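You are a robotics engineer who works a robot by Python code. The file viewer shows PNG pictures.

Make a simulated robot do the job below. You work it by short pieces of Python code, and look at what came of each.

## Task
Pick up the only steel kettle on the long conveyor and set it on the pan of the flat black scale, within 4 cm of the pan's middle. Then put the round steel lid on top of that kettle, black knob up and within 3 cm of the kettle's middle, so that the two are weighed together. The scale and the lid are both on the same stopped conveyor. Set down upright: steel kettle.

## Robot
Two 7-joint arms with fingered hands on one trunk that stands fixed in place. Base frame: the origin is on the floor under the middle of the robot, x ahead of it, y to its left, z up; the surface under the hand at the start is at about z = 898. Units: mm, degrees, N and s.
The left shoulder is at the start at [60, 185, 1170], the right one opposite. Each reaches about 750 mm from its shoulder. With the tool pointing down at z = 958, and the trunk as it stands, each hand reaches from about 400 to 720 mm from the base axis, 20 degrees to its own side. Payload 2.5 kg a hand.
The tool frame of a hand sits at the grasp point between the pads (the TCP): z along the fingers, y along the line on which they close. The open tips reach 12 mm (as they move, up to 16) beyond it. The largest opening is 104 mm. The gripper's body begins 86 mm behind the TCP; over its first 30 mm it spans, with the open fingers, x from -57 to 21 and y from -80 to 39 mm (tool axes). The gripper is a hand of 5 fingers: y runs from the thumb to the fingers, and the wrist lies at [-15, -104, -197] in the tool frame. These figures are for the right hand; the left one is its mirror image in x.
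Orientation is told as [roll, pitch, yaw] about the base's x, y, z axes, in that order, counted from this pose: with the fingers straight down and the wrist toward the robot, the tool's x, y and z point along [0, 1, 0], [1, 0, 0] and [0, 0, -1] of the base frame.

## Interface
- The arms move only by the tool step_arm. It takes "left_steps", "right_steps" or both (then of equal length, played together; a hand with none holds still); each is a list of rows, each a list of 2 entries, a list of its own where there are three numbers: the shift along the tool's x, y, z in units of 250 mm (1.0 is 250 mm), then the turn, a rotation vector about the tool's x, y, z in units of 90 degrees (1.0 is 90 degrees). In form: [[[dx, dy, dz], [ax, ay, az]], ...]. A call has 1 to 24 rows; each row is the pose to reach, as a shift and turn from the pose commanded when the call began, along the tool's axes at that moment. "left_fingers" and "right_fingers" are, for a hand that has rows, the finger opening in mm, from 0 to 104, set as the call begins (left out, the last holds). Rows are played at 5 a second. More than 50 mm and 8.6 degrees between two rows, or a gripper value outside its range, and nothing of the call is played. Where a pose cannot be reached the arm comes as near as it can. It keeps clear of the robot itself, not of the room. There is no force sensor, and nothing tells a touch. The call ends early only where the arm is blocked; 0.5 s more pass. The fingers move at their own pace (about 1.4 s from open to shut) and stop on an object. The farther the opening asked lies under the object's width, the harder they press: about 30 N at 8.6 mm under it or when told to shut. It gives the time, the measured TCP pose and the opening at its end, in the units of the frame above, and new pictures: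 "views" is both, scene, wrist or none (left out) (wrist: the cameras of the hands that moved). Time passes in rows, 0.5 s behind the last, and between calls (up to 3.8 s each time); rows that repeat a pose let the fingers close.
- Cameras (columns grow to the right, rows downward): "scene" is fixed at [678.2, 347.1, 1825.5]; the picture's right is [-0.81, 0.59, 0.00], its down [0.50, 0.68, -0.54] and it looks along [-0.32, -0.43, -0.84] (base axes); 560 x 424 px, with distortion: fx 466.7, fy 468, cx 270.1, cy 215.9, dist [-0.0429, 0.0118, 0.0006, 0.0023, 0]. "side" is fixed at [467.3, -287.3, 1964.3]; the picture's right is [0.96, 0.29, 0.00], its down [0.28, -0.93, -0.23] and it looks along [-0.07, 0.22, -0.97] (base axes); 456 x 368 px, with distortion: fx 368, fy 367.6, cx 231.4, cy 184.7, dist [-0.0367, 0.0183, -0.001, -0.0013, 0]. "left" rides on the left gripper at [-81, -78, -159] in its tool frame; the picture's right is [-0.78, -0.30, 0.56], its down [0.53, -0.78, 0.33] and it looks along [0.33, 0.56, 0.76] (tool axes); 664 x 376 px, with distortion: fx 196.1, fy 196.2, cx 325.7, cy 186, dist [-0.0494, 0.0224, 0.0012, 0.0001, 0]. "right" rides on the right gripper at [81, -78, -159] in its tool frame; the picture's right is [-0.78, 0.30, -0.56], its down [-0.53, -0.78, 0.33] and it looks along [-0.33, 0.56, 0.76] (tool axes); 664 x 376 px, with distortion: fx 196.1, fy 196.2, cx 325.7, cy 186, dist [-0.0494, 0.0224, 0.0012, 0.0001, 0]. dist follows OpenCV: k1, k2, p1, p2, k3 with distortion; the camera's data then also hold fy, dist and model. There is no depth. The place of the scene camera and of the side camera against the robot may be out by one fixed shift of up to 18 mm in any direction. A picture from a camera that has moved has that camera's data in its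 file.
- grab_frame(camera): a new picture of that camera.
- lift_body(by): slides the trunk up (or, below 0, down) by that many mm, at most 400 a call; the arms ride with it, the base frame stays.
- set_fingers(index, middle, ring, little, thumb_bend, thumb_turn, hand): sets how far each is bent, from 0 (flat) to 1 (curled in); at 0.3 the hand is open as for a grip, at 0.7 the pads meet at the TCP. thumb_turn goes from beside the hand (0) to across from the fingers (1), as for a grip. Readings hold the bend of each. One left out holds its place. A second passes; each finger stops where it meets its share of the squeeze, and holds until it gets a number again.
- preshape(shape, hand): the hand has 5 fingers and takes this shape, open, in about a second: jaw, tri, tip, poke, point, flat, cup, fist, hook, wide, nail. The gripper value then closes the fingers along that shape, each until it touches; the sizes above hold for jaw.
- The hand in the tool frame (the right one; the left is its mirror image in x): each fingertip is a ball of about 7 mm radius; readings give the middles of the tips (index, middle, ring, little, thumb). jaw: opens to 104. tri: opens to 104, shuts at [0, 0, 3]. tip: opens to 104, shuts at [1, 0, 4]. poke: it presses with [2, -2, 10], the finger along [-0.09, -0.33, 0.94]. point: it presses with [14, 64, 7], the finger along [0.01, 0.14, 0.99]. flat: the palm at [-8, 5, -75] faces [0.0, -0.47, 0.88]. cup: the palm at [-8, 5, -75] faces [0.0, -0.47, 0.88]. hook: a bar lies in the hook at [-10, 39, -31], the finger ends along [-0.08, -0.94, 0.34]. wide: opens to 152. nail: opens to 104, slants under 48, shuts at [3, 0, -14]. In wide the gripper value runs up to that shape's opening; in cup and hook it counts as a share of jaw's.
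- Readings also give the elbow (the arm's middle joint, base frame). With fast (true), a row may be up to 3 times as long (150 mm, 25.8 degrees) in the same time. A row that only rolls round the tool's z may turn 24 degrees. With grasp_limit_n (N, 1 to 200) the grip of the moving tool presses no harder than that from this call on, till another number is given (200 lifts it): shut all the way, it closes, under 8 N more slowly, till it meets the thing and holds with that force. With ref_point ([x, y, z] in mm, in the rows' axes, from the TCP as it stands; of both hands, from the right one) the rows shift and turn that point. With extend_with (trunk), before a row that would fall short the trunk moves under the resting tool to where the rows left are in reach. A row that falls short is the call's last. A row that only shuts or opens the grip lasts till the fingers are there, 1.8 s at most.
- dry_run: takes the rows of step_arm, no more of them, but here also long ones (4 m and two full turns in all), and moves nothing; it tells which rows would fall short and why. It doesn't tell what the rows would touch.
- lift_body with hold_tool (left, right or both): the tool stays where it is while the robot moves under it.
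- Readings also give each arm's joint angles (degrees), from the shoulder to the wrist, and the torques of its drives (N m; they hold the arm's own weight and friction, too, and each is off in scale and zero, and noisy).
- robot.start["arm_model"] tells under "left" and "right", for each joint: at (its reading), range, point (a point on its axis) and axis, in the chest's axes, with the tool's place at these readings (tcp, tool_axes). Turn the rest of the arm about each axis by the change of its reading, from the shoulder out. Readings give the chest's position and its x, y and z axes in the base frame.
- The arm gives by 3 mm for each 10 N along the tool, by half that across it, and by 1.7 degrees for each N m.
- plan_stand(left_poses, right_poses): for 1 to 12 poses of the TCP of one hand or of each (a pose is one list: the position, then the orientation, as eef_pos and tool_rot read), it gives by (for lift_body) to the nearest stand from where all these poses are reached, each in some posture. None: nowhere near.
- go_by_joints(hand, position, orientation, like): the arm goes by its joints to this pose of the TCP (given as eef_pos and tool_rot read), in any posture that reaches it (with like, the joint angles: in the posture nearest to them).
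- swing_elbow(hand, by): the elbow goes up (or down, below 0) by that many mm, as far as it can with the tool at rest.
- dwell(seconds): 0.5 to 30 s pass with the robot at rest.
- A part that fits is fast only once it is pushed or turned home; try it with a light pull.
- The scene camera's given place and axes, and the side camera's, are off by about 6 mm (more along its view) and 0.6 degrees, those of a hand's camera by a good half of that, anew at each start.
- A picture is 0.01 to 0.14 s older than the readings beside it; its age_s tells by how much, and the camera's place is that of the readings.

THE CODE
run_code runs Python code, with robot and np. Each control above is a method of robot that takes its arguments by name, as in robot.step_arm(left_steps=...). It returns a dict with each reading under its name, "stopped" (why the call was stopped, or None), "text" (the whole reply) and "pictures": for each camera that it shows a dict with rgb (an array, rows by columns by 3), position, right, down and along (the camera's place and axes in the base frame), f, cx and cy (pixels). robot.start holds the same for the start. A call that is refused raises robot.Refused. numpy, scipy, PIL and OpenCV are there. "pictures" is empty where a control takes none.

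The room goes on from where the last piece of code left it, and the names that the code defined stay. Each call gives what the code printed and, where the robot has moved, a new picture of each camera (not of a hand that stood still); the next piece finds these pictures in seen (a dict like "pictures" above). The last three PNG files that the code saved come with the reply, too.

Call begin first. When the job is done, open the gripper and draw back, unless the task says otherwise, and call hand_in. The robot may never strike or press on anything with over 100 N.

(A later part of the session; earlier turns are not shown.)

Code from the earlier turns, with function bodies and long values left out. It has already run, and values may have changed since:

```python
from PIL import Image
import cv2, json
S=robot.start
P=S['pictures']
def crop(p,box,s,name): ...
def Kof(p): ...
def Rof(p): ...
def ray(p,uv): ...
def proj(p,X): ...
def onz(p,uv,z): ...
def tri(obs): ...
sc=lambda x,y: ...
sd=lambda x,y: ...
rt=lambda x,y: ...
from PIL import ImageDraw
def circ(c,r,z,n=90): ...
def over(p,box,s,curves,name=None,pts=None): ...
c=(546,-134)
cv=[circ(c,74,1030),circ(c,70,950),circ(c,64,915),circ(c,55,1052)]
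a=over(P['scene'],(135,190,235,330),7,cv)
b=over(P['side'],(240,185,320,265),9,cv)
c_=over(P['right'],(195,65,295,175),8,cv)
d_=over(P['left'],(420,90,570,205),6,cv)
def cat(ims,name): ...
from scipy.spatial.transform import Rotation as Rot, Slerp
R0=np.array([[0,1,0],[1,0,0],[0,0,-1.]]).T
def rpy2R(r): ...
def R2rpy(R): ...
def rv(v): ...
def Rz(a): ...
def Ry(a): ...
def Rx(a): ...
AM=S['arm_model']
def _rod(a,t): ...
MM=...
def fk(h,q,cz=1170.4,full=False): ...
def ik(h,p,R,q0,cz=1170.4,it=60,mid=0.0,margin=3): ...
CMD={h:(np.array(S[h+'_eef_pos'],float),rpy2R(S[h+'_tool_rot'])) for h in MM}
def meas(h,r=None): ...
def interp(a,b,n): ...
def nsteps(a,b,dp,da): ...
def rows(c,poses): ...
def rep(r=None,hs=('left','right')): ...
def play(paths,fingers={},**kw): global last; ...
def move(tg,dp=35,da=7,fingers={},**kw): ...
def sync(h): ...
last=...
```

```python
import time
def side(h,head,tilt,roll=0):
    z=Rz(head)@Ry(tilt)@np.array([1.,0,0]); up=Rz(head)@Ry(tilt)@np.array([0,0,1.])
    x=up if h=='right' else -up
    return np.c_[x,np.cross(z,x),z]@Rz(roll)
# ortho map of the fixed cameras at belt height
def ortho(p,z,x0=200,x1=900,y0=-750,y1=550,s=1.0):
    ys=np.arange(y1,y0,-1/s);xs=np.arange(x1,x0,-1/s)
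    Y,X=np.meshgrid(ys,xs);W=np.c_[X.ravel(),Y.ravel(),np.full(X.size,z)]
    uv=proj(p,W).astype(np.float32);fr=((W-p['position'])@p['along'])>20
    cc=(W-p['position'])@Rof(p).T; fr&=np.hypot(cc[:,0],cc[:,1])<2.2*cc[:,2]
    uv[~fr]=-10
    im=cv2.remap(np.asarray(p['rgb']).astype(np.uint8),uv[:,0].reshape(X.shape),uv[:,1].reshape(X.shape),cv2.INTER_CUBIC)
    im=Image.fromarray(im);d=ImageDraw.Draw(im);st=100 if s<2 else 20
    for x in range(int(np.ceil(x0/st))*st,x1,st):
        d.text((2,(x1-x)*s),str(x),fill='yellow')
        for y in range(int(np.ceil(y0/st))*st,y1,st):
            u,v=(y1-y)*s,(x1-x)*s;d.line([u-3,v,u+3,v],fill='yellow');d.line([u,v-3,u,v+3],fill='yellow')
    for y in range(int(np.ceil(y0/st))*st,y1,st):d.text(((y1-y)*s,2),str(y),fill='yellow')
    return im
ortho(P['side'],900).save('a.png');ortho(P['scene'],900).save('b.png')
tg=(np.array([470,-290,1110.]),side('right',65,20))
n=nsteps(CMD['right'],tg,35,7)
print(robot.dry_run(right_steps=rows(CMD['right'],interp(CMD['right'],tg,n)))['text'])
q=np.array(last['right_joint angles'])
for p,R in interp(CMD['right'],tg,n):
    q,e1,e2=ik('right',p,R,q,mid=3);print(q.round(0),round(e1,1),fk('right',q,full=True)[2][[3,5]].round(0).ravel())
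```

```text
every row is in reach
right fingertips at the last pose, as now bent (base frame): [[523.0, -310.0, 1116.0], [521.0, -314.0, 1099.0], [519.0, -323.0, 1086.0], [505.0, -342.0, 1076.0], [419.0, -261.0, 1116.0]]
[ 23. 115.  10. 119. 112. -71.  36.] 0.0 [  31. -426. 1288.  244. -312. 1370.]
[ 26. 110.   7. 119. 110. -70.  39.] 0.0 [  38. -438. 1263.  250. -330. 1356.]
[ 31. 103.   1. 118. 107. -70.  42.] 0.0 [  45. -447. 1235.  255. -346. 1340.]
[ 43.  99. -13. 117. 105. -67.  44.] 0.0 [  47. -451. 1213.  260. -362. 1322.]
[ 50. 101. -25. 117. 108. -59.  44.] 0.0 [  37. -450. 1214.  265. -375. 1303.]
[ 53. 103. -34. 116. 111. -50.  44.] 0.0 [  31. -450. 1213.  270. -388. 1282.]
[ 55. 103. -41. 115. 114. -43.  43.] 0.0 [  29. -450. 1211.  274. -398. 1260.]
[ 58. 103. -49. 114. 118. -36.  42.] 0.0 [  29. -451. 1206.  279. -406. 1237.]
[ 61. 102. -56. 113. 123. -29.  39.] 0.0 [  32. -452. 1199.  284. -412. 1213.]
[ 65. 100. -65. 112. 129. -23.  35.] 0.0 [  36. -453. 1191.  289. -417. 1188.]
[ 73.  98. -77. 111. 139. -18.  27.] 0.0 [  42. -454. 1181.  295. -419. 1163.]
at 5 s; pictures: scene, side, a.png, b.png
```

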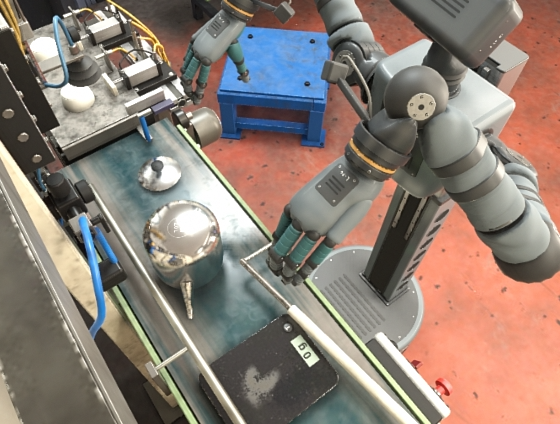

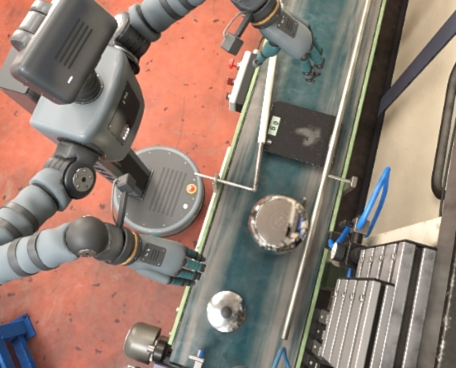

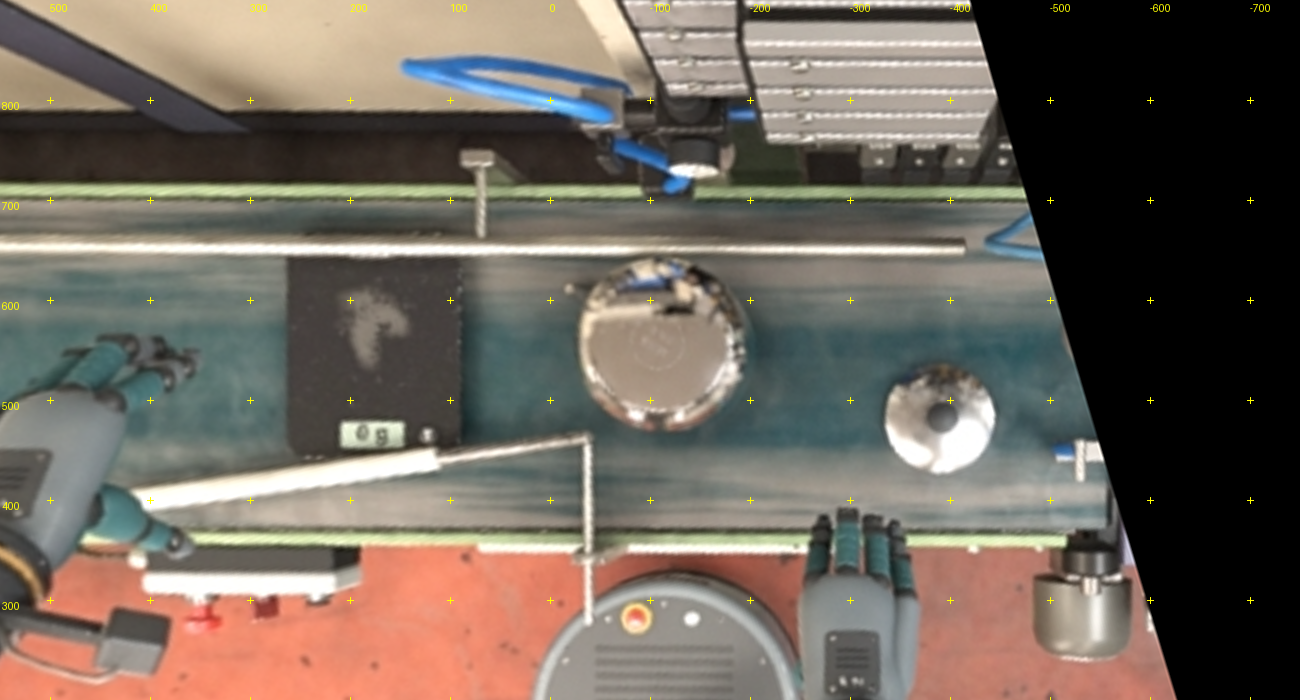

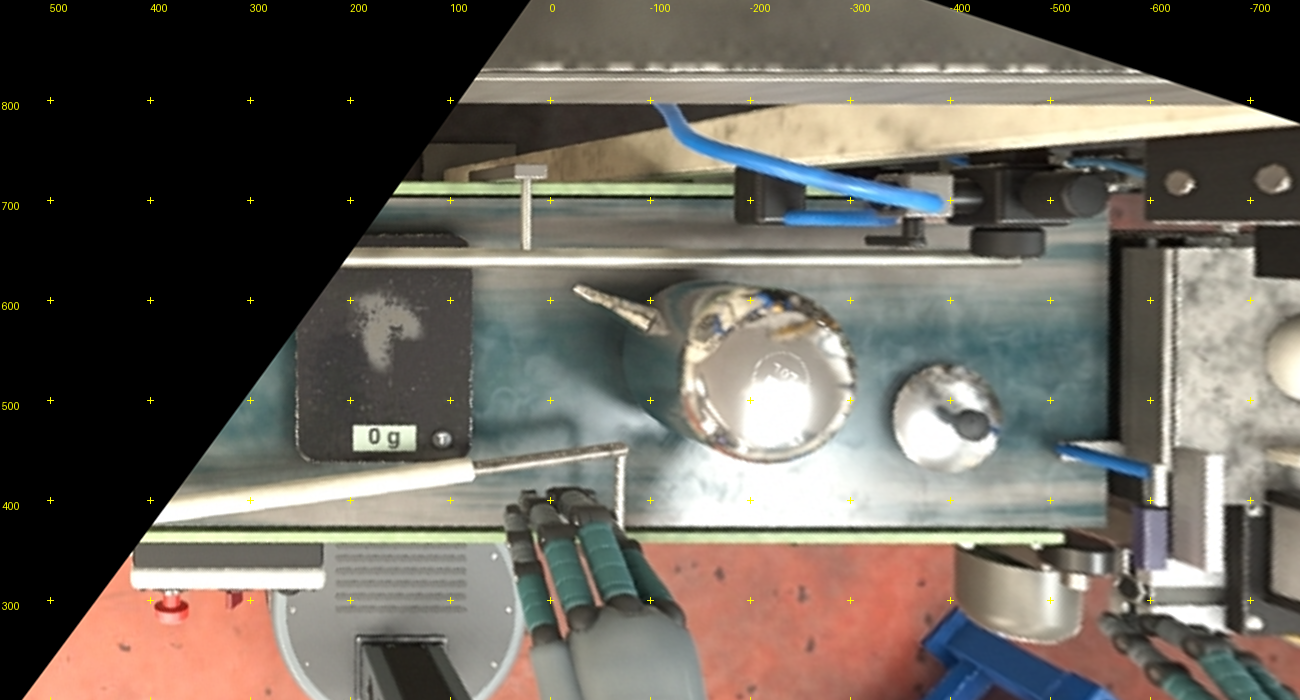

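```python
VIEWS=[('s',P)]
def snap(tag,cams=('scene','side','right','left')):
    d={c:robot.grab_frame(camera=c)['pictures'][c] for c in cams}; d['r']=last; VIEWS.append((tag,d)); return d
move({'right':(np.array([450,-290,1150.]),side('right',65,45))},fingers={'right':104});rep(hs=['right']);v1=snap('v1')
move({'right':(np.array([470,-290,1080.]),side('right',65,15))});rep(hs=['right']);v2=snap('v2')
over(v1['right'],(0,0,664,376),2,[],'a.png');over(v2['right'],(0,0,664,376),2,[],'b.png')
```

```text
right pos [ 450.5 -289.3 1150.2] rot [45.0, 0.0, -25.0] gap 103.0 err [0.5 0.7 0.2] [ 0. -0.  0.] q [31.7, 102.8, -15.1, 114.1, 104.3, -45.1, 62.3] elb [45.7, -448.8, 1228.0]
t 7.4 stopped None chest [3.6, -0.5, 1170.4]
right pos [ 469.4 -289.6 1081.7] rot [75.1, -0.1, -24.8] gap 103.0 err [-0.6  0.4  1.7] [ 0.  -0.1  0.2] q [97.5, 98.6, -107.7, 110.3, 164.8, -14.9, -1.6] elb [40.0, -455.1, 1160.9]
t 9.4 stopped None chest [3.5, -0.5, 1170.4]
at 9 s; pictures: scene, right, side, a.png, b.png
```

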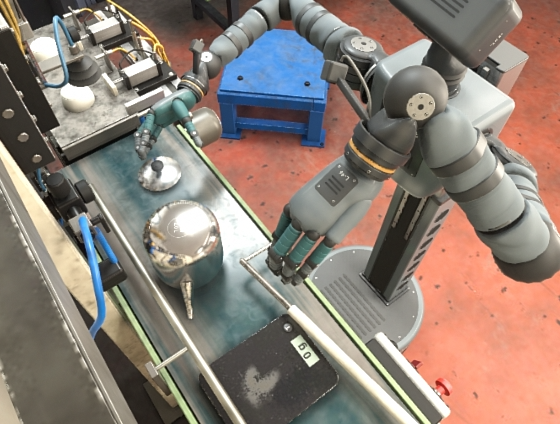

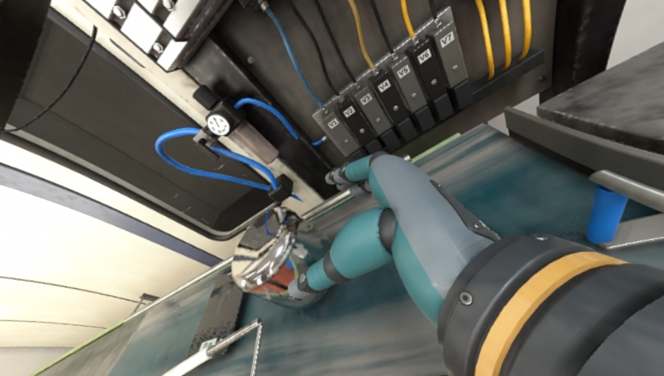

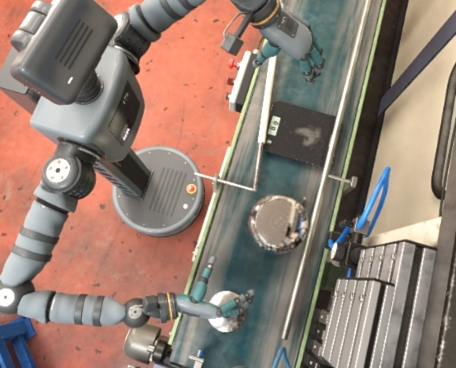

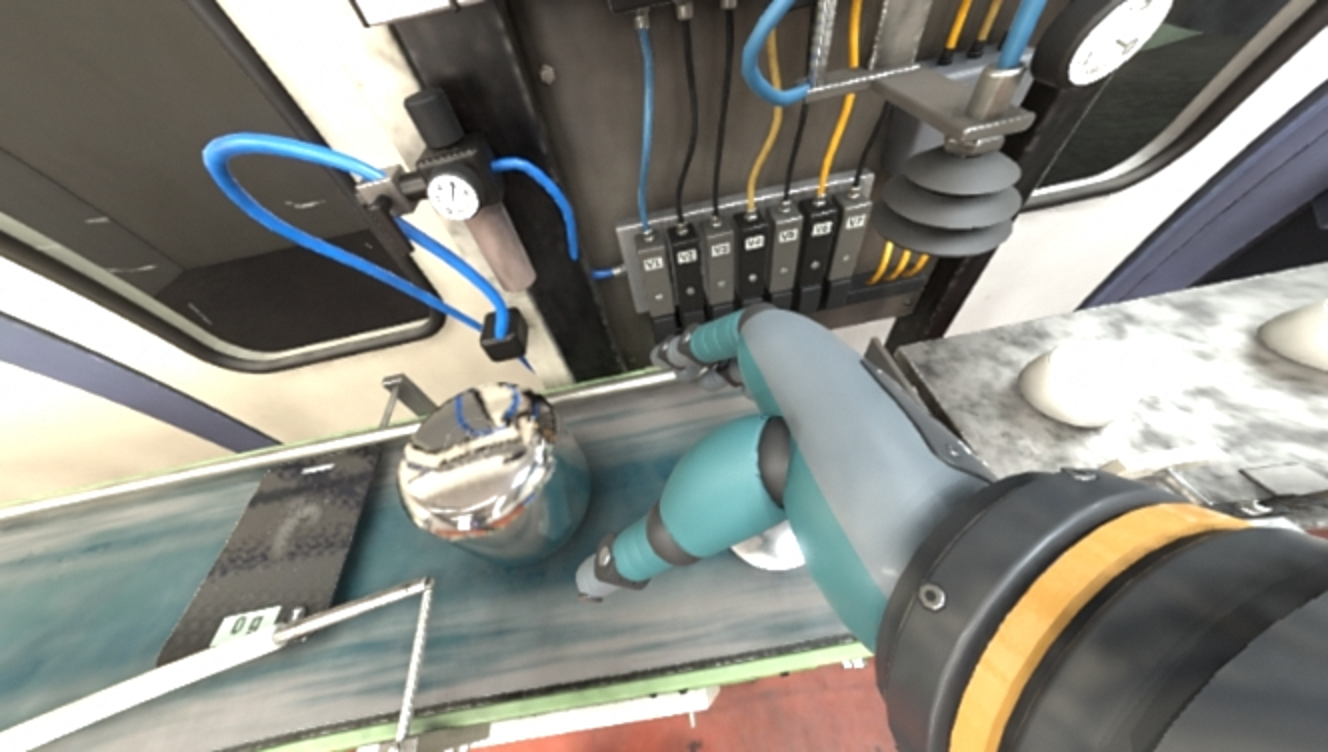

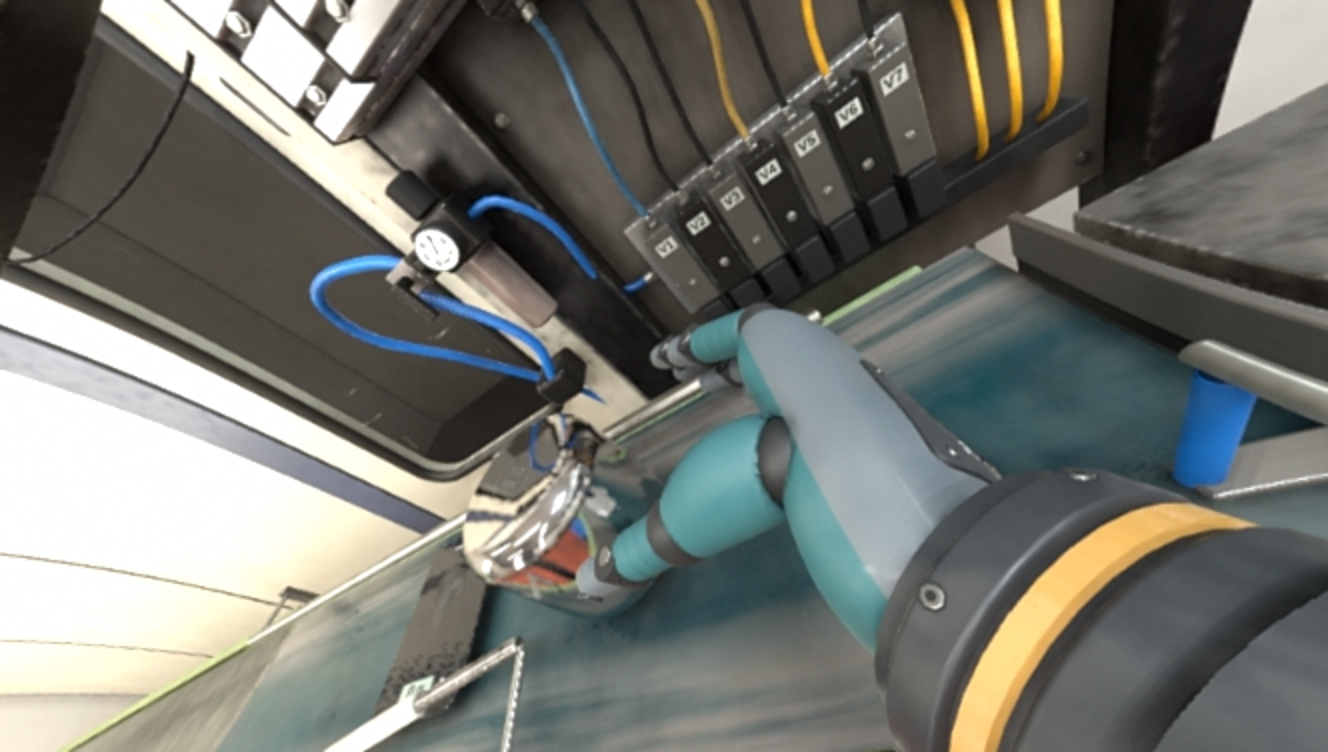

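```python
h2=lambda x,y:(x/2-.5,y/2-.5)
lf=lambda x,y:(320+x/4-.5,70+y/4-.5)
print('corner',tri([(P['right'],rt(117,408)),(P['left'],lf(645,545)),(v1['right'],h2(428,583)),(v2['right'],h2(519,644))]))
print('disp',tri([(P['left'],lf(294,727)),(v1['right'],h2(248,626)),(v2['right'],h2(419,689))]))
print('gauge',tri([(P['right'],(339,27)),(v1['right'],h2(451,197)),(v2['right'],h2(437,249))]))
print('nozzle block',tri([(P['right'],rt(535,182)),(P['left'],lf(510,90)),(v1['right'],h2(503,335)),(v2['right'],h2(561,378))]))
print('hose loop',tri([(P['left'],(353,62)),(v1['right'],h2(212,155)),(v2['right'],h2(318,290))]))
print('cup gauge',tri([(P['right'],(487,178)),(v1['right'],h2(1120,35))]))
print('cup',tri([(P['right'],(437,180)),(v1['right'],h2(950,215))]))
print('blue loop2',tri([(P['right'],(447,108)),(v1['right'],h2(765,88))]))
print('blue peg',tri([(P['scene'],(149,140)),(v2['right'],h2(1198,478))]))
print('extrusion corner',tri([(P['side'],(322,283)),(v2['right'],h2(345,135))]))
def tips(h,r=None):
    r=r or last;p,R=meas(h,r);return np.array(r[h+'_fingertips'])@R.T+p
T=np.r_[tips('right'),tips('left')]
a=over(v2['scene'],(120,80,220,180),8,[],pts=T);b=over(v2['side'],(170,240,270,340),8,[],pts=T);cat([a,b],'a.png')
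a=over(v2['scene'],(250,200,350,300),8,[],pts=T);b=over(v2['side'],(240,10,340,110),8,[],pts=T);cat([a,b],'b.png')
a=over(v2['right'],(270,140,390,320),5,[],pts=T[:5]);b=over(v2['left'],(270,140,390,320),5,[],pts=T[5:]);cat([a,b],'c.png')
```

```text
corner (array([464.3, -44.6, 950.6]), [array([-1.6, -1.3]), array([2.2, 2. ]), array([ 0.7, -1.4]), array([ 1., -2.])])
disp (array([466.9, 171.2, 917.5]), [array([0.5, 1.6]), array([ 1.7, -2.4]), array([-0.4,  0. ])])
gauge (array([ 649.1, -178.8, 1205.4]), [array([-0.4, -0.3]), array([ 1., -0.]), array([-0.5,  0.1])])
nozzle block (array([ 696.3, -129.7, 1028.2]), [array([-0.2, -0.7]), array([0.6, 2.2]), array([ 0.2, -0.8]), array([ 0.1, -1.2])])
hose loop (array([ 713.4,    3.8, 1247.4]), [array([-0.6, -9.4]), array([-0.9,  0.8]), array([2.2, 5.9])])
cup gauge (array([ 487. , -453.8, 1271.5]), [array([0.2, 0.5]), array([-2.1,  0.2])])
cup (array([ 518.2, -457.2, 1199.2]), [array([0.2, 1. ]), array([-1.8, -0.8])])
blue loop2 (array([ 576.3, -378.4, 1258.3]), [array([-3.2,  3.8]), array([-1.9, -7.4])])
blue peg (array([ 451.5, -498.6,  907.9]), [array([1.1, 0.6]), array([ 0.9, -3. ])])
extrusion corner (array([ 619.5, -240.2, 1279.3]), [array([ -3.1, -11.1]), array([ 11.2, -13.2])])
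at 9 s; pictures: a.png, b.png, c.png
```

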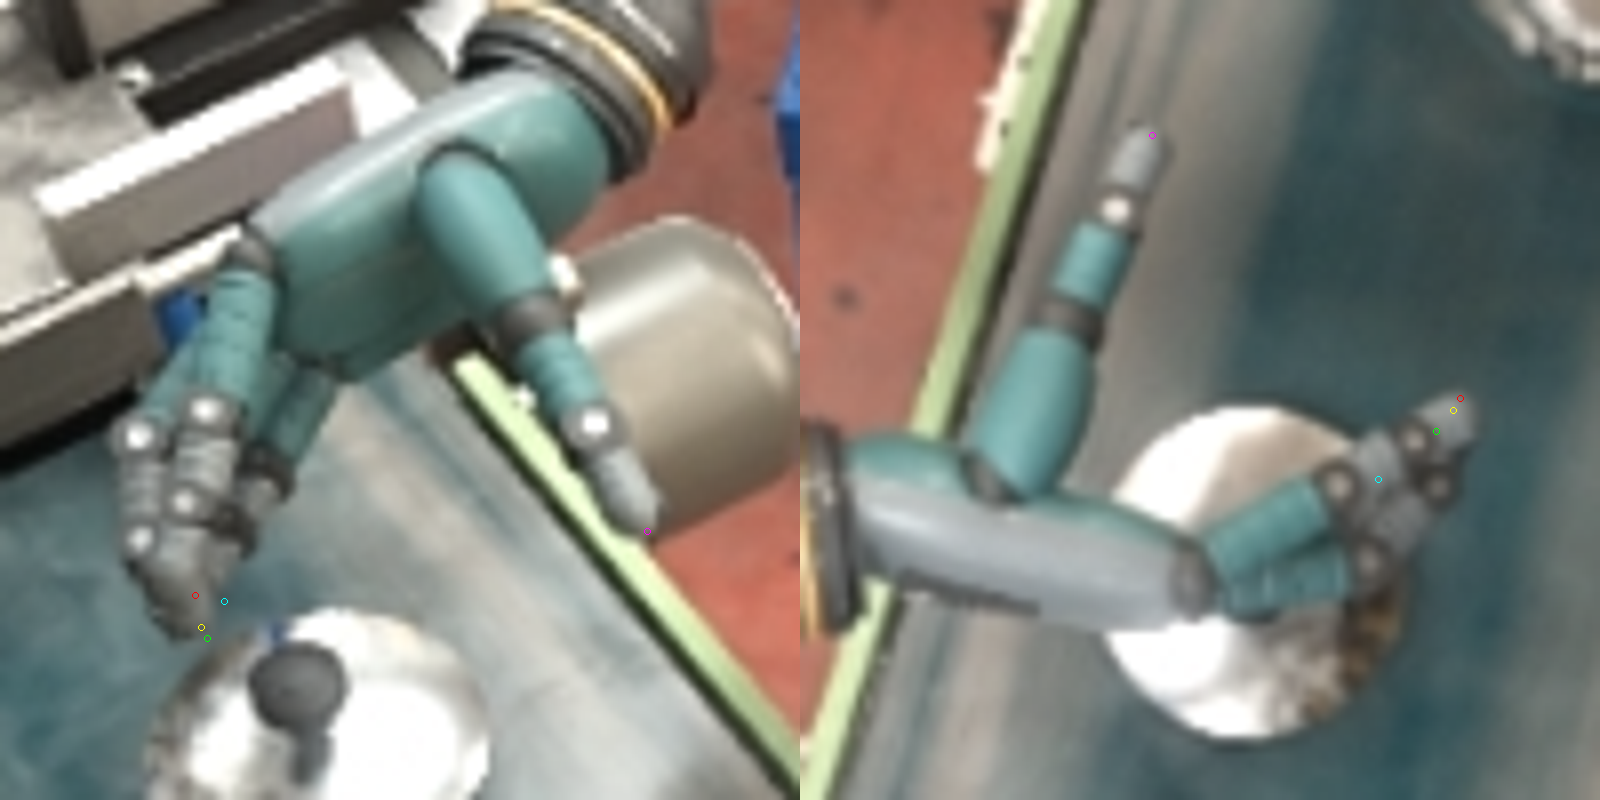

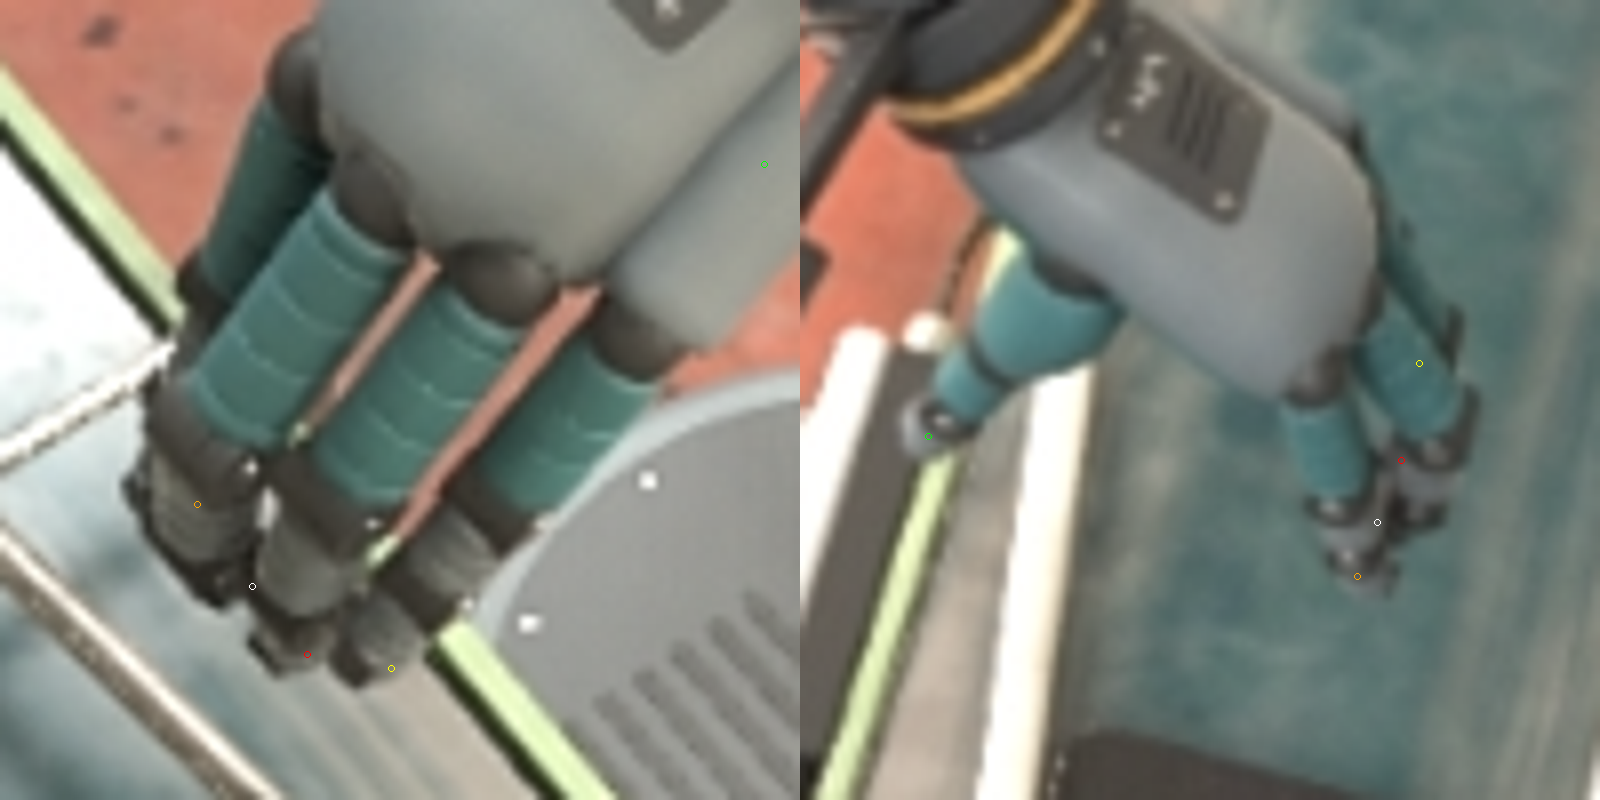

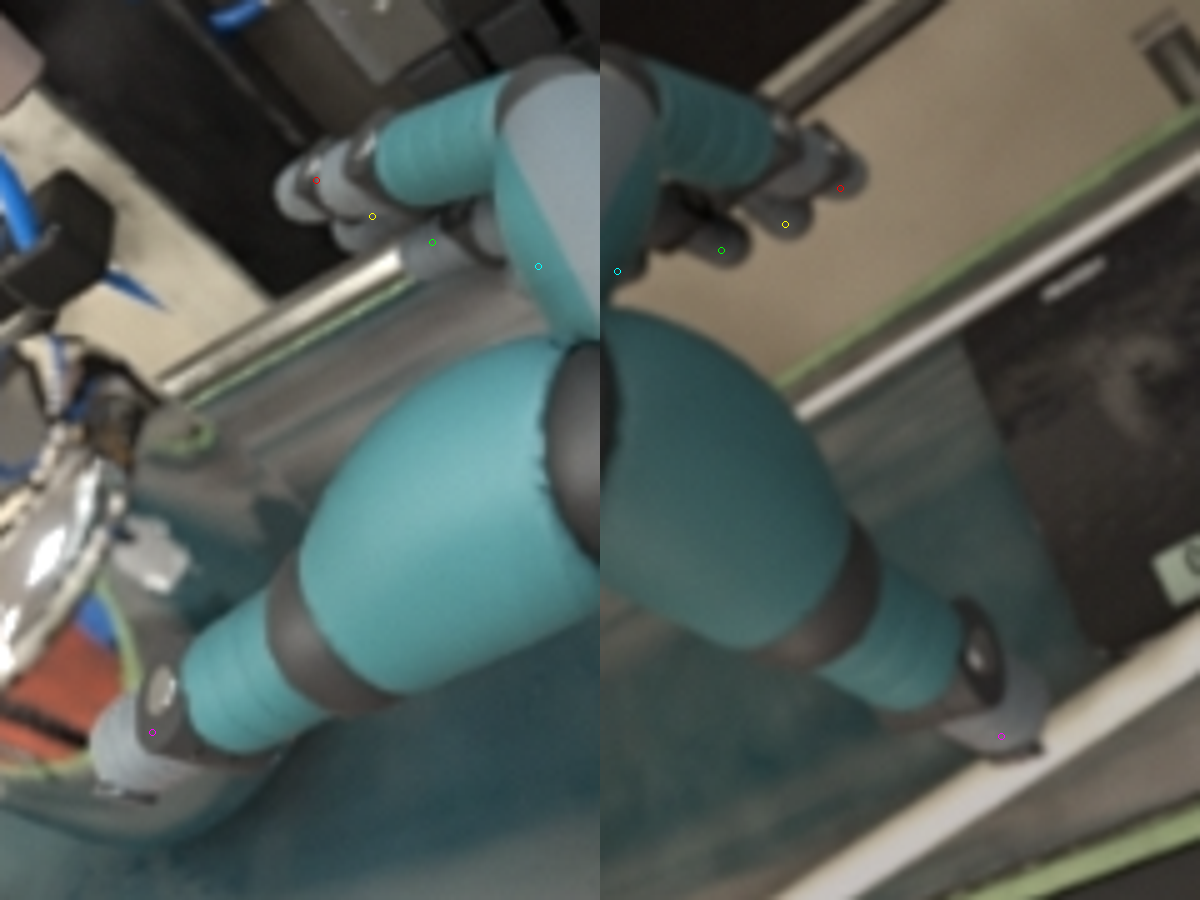

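```python
def toolview(p,h,x=0,r=None,s=3,circs=[]):
    P0,R=meas(h,r)
    ys=np.arange(-170,150,1/s);zs=np.arange(110,-240,-1/s)
    Y,Z=np.meshgrid(ys,zs);W=np.c_[np.full(Y.size,x),Y.ravel(),Z.ravel()]@R.T+P0
    uv=proj(p,W).astype(np.float32)
    im=Image.fromarray(cv2.remap(np.asarray(p['rgb']).astype(np.uint8),uv[:,0].reshape(Y.shape),uv[:,1].reshape(Y.shape),cv2.INTER_CUBIC));d=ImageDraw.Draw(im)
    f=lambda y,z:((y+170)*s,(110-z)*s)
    for y in range(-160,150,20):
        d.text(f(y,110),str(y),fill='yellow')
        for z in range(-220,110,20):
            u,v=f(y,z);d.line([u-2,v,u+2,v],fill='yellow');d.line([u,v-2,u,v+2],fill='yellow')
    for z in range(-220,110,20):d.text(f(-170,z),str(z),fill='yellow')
    for t in (r or last)[h+'_fingertips']:
        u,v=f(t[1],t[2]);d.ellipse([u-7*s,v-7*s,u+7*s,v+7*s],outline='red')
    for y,z,rr in circs:
        u,v=f(y,z);d.ellipse([u-rr*s,v-rr*s,u+rr*s,v+rr*s],outline='lime')
    return im
move({'right':(np.array([450,-270,1110.]),side('right',50,0))});rep(hs=['right'])
last=robot.preshape(shape='wide',hand='right');last=robot.dwell(seconds=.5);print(last['right_bend'],last['right_fingertips']);v3=snap('v3')
last=robot.set_fingers(index=0,middle=0,ring=0,little=0,thumb_bend=0,thumb_turn=1,hand='right');print(last['right_bend'],last['right_fingertips']);v4=snap('v4')
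cat([toolview(v3['side'],'right',0,v3['r'],circs=[(0,0,76)]),toolview(v4['side'],'right',0,v4['r'],circs=[(0,0,76)])],'a.png')
print(last['text'])
```

```text
right pos [ 447.5 -270.  1111. ] rot [90.0, -0.1, -39.8] gap 103.0 err [-2.5  0.   1. ] [-0.1 -0.1  0.2] q [126.6, 111.9, -137.1, 130.6, 156.6, 11.1, 5.5] elb [-2.0, -441.7, 1103.8]
t 11.4 stopped None chest [3.4, -0.0, 1171.3]
[0.14, 0.16, 0.13, 0.0, 0.0, 1.0] [[6.8, 82.5, -14.9], [-11.8, 83.7, -14.1], [-27.2, 84.0, -16.8], [-45.6, 78.4, -37.8], [-1.0, -82.8, -14.8]]
[0.0, 0.11, 0.0, 0.0, 0.02, 0.95] [[11.5, 96.0, -25.1], [-10.6, 90.8, -9.3], [-33.2, 96.9, -23.9], [-54.3, 78.8, -38.8], [2.0, -78.0, -6.7]]
time_s: 14.1
left_eef_pos: [453.9, 132.5, 1283.0]
left_tool_rot: [0.1, 0.1, -0.1]
left_finger_gap: 103.6
left_shape: jaw
left_bend: [0.3, 0.3, 0.3, 0.3, 0.3, 0.97]
left_fingertips: [[-5.6, 57.8, 3.7], [11.4, 59.1, 4.2], [27.6, 60.5, -0.3], [43.6, 57.3, -19.4], [0.0, -59.0, 2.0]]
left_joint angles: [123.5, 32.4, -68.2, 81.7, 83.9, -109.2, 47.8]
left_joint torques: [8.68, -0.44, 4.45, -1.98, -0.54, 0.45, -0.04]
left_elbow: [255.7, 314.3, 1309.6]
right_eef_pos: [447.5, -270.2, 1110.8]
right_tool_rot: [90.0, -0.1, -39.8]
right_finger_gap: 160.0
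right_shape: fingers
right_bend: [0.0, 0.11, 0.0, 0.0, 0.02, 0.95]
right_fingertips: [[11.5, 96.0, -25.1], [-10.6, 90.8, -9.3], [-33.2, 96.9, -23.9], [-54.3, 78.8, -38.8], [2.0, -78.0, -6.7]]
right_joint angles: [126.6, 111.9, -137.1, 130.6, 156.6, 11.1, 5.5]
right_joint torques: [3.44, -4.24, 6.02, 1.59, -0.14, 0.12, -0.17]
right_elbow: [-2.0, -441.7, 1103.8]
trunk travel left (down, up): [-725.0, 125.0]
chest position: [3.4, -0.0, 1171.3]
chest axes: [[1.0, 0.0, -0.0027], [0.0, 1.0, 0.001], [0.0027, -0.001, 1.0]]
at 14 s; pictures: scene, right, side, a.png
```

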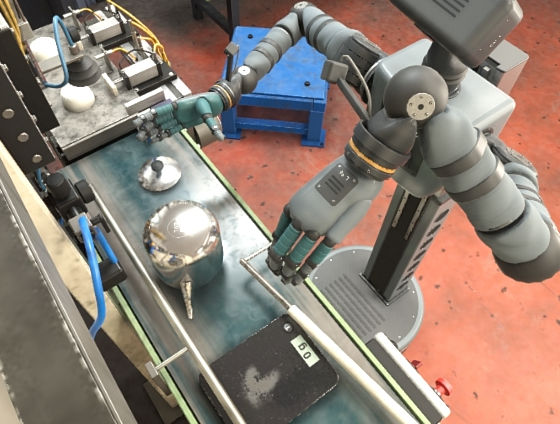

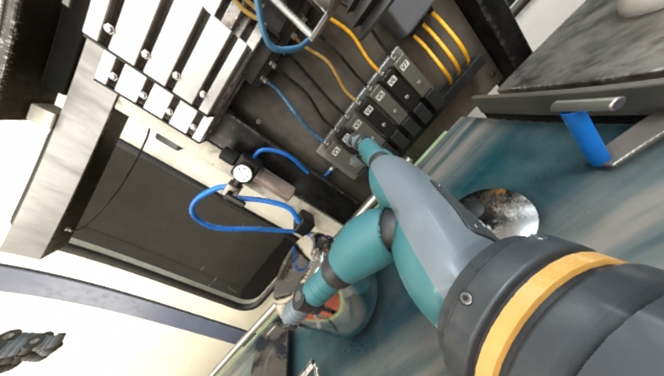

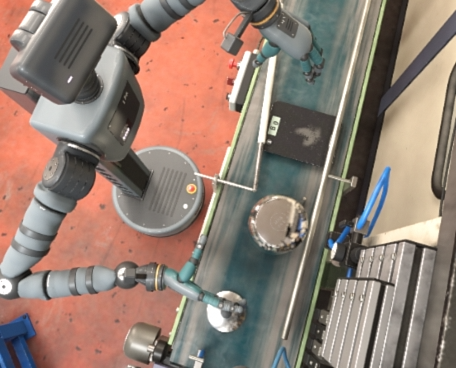

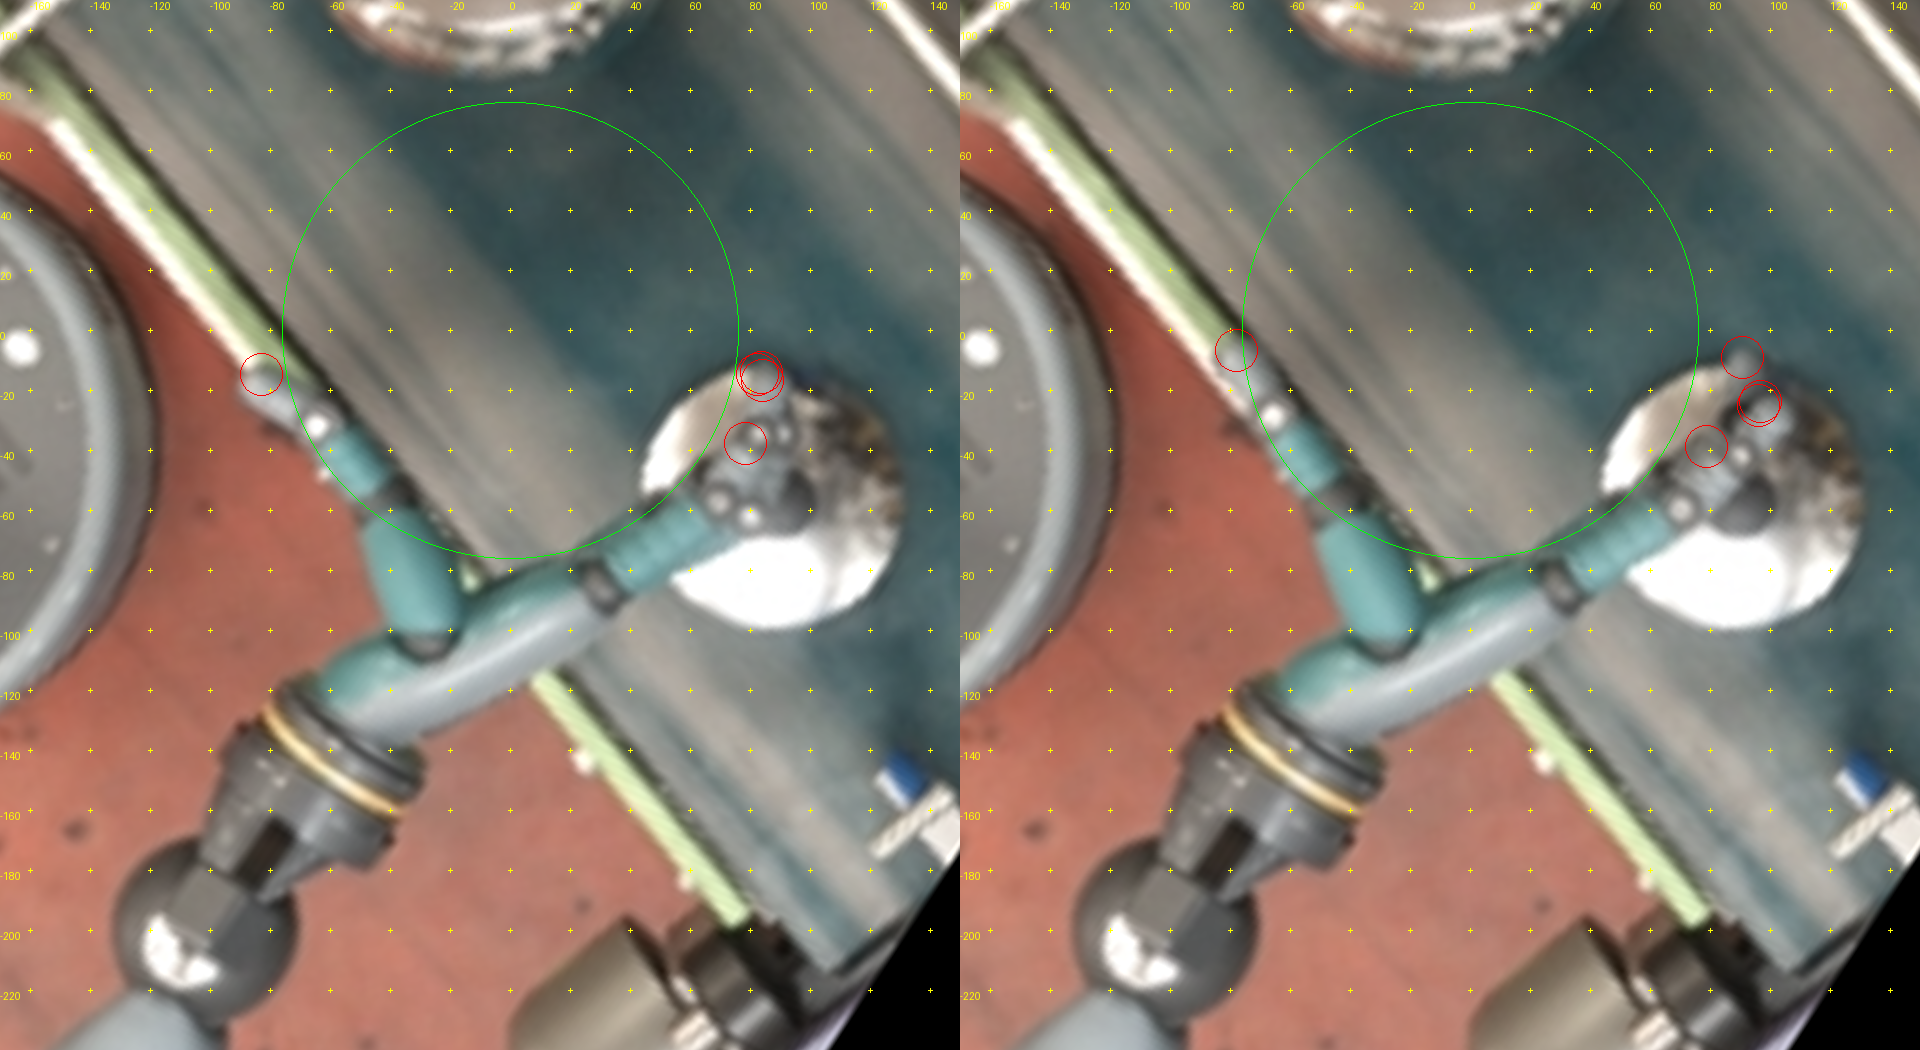

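```python
last=robot.dwell(seconds=1);print(last['right_bend'],last['right_fingertips'])
last=robot.preshape(shape='flat',hand='right');last=robot.dwell(seconds=1.5);print(last['right_bend'],last['right_fingertips']);v5=snap('v5')
last=robot.set_fingers(index=.08,middle=.08,ring=.08,little=.08,thumb_bend=0.2,thumb_turn=0.1,hand='right');print(last['right_bend'],last['right_fingertips'])
last=robot.dwell(seconds=1.5);print(last['right_bend'],last['right_fingertips']);v6=snap('v6')
cat([toolview(v5['side'],'right',0,v5['r']),toolview(v6['side'],'right',0,v6['r'])],'a.png')
# spout in its vertical plane
def onplane(p,uv,P0,n):
    o,d=ray(p,uv);return o+d*((P0-o)@n)/(d@n)
s8=lambda x,y:(135+x/8-.5,190+y/8-.5)
print(tri([(P['scene'],s8(410,738)),(P['left'],lf(520,352))]),tri([(P['scene'],s8(440,1025)),(P['left'],lf(443,402))]))
def vplane(p,c,az,s=4):
    u=np.array([np.cos(np.radians(az)),np.sin(np.radians(az)),0]);rs=np.arange(-20,160,1/s);zs=np.arange(1070,880,-1/s)
    Rr,Z=np.meshgrid(rs,zs);W=np.r_[c[:2],0]+Rr.ravel()[:,None]*u+Z.ravel()[:,None]*np.array([0,0,1.])
    uv=proj(p,W).astype(np.float32)
    im=Image.fromarray(cv2.remap(np.asarray(p['rgb']).astype(np.uint8),uv[:,0].reshape(Z.shape),uv[:,1].reshape(Z.shape),cv2.INTER_CUBIC));d=ImageDraw.Draw(im)
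    for r in range(0,160,20):
        d.text(((r+20)*s,0),str(r),fill='yellow')
        for z in range(900,1070,20):
            a,b=(r+20)*s,(1070-z)*s;d.line([a-2,b,a+2,b],fill='yellow');d.line([a,b-2,a,b+2],fill='yellow');d.text((0,b),str(z),fill='yellow')
    return im
cat([vplane(P['left'],(546,-133),60),vplane(v2['left'],(546,-133),60)],'b.png')
```

```text
[0.0, 0.01, 0.0, 0.0, 0.02, 0.95] [[11.5, 96.0, -25.1], [-10.7, 105.0, -18.7], [-32.8, 97.8, -23.9], [-54.3, 78.8, -38.8], [2.0, -78.0, -6.7]]
[0.0, 0.0, 0.0, 0.03, 0.7, 0.0] [[11.5, 96.0, -25.1], [-11.4, 106.1, -19.9], [-32.8, 97.8, -23.9], [-54.5, 73.9, -33.2], [39.9, 56.7, -48.3]]
[0.08, 0.08, 0.08, 0.07, 0.33, 0.14] [[10.2, 88.3, -16.3], [-11.2, 94.7, -9.9], [-30.7, 89.2, -14.4], [-52.7, 71.7, -31.3], [100.0, -10.1, -57.0]]
[0.08, 0.08, 0.08, 0.06, 0.24, 0.11] [[10.2, 88.3, -16.3], [-11.2, 94.7, -9.9], [-30.7, 89.2, -14.4], [-52.6, 72.5, -31.5], [105.4, -42.6, -70.8]]
(array([585.7, -58.3, 980.2]), [array([1.6, 1.1]), array([ 0.9, -1.5])]) (array([613. , -18.3, 913.3]), [array([1.3, 0.7]), array([ 0.5, -1. ])])
at 20 s; pictures: scene, right, side, a.png, b.png
```

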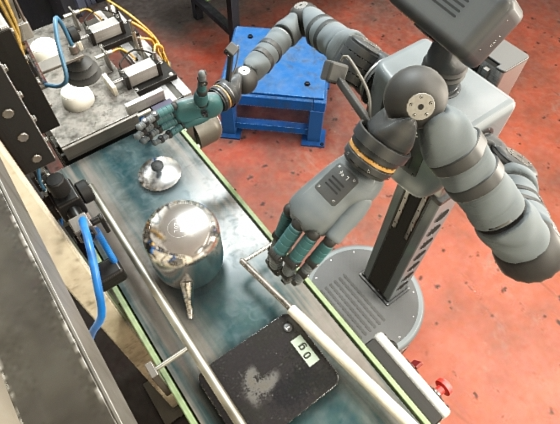

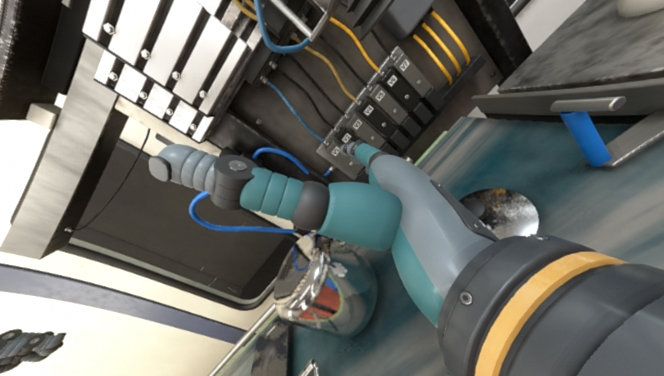

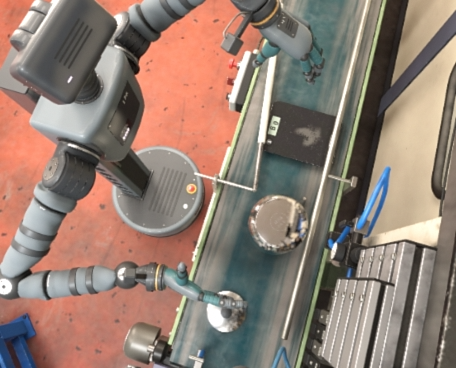

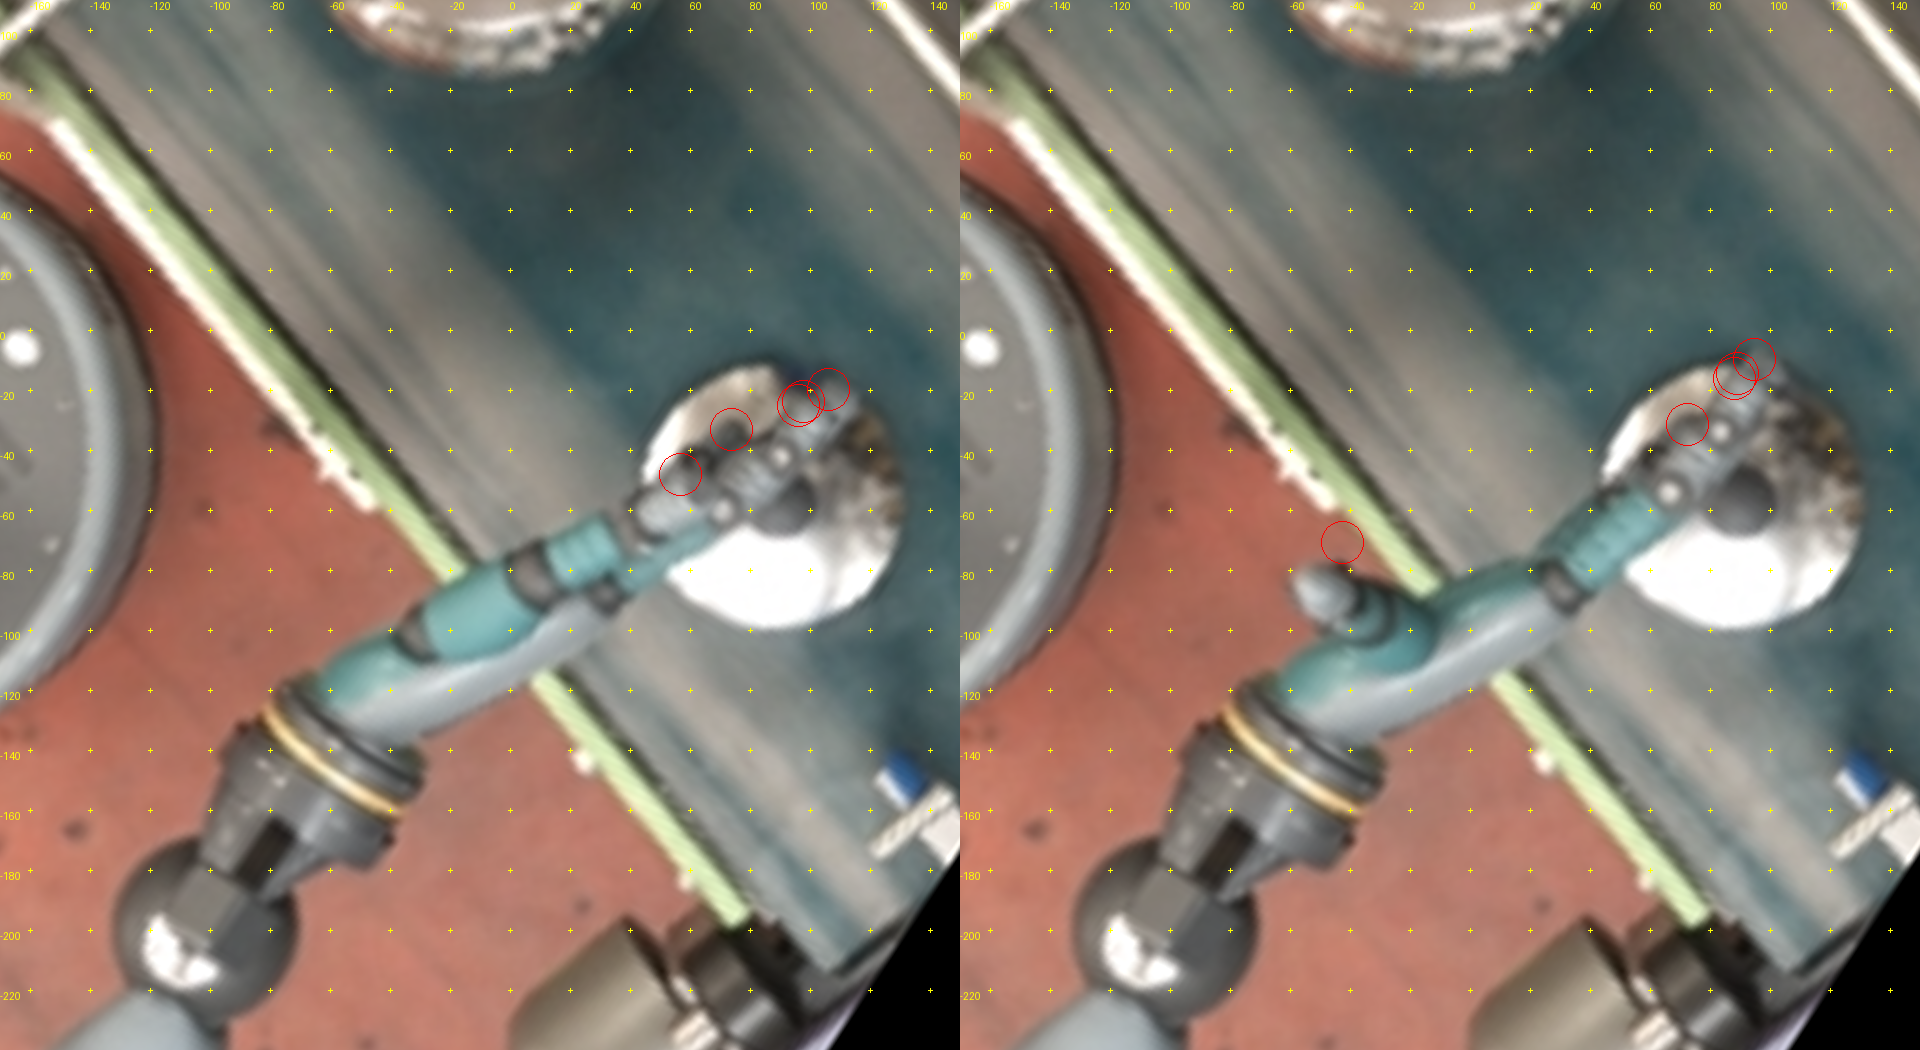

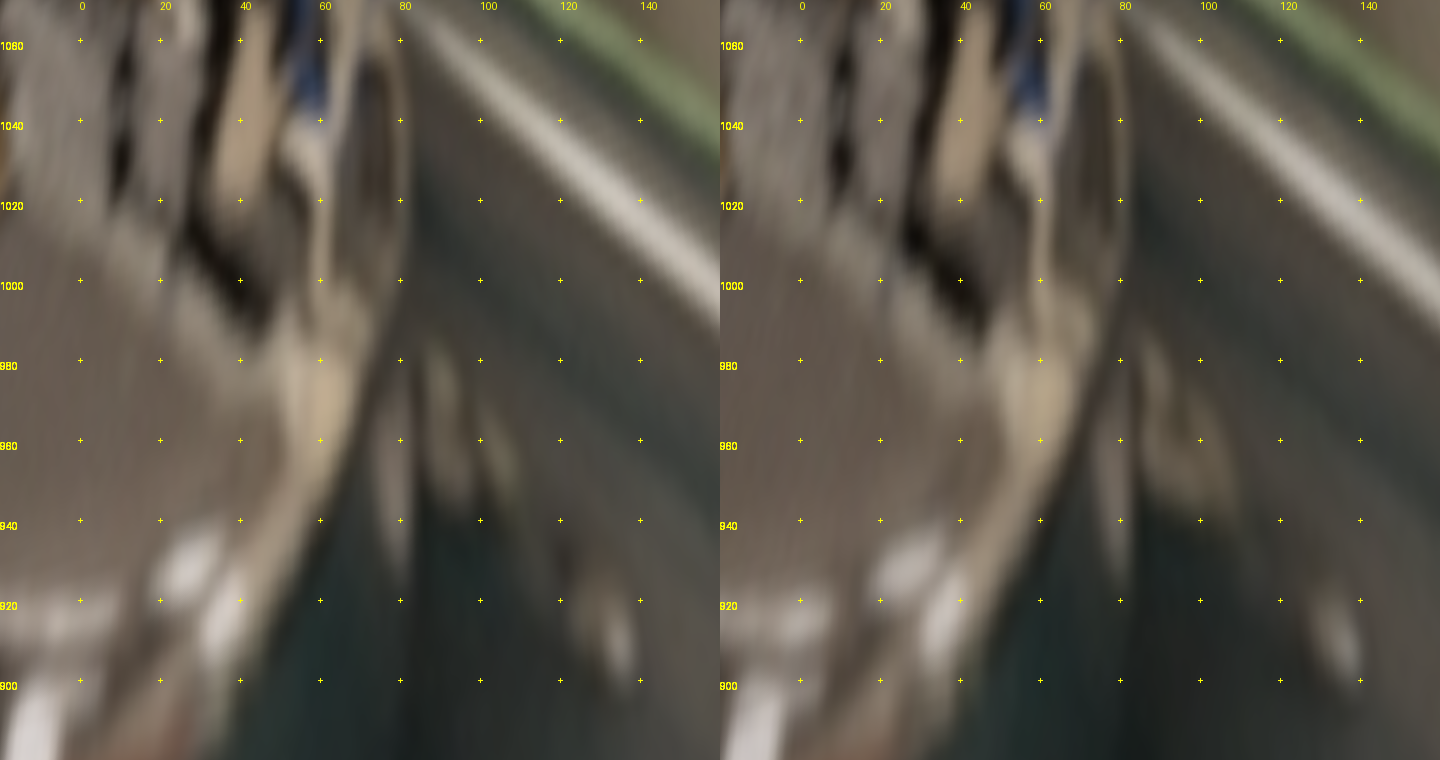

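```python
c=(545,-134)
prof=[(1050,58),(1035,75),(1005,78),(975,78),(945,76),(920,68),(900,52)]
cv=[circ(c,r,z) for z,r in prof]
cat([over(v6['right'],(265,225,395,345),7,[]),over(v6['right'],(265,225,395,345),7,cv)],'a.png')
cat([over(v1['right'],(190,180,310,295),7,[]),over(v1['right'],(190,180,310,295),7,cv)],'b.png')
cat([over(v6['scene'],(135,190,235,330),7,cv),over(v6['side'],(240,185,320,265),9,cv)],'c.png')
```

```text
at 20 s; pictures: a.png, b.png, c.png
```

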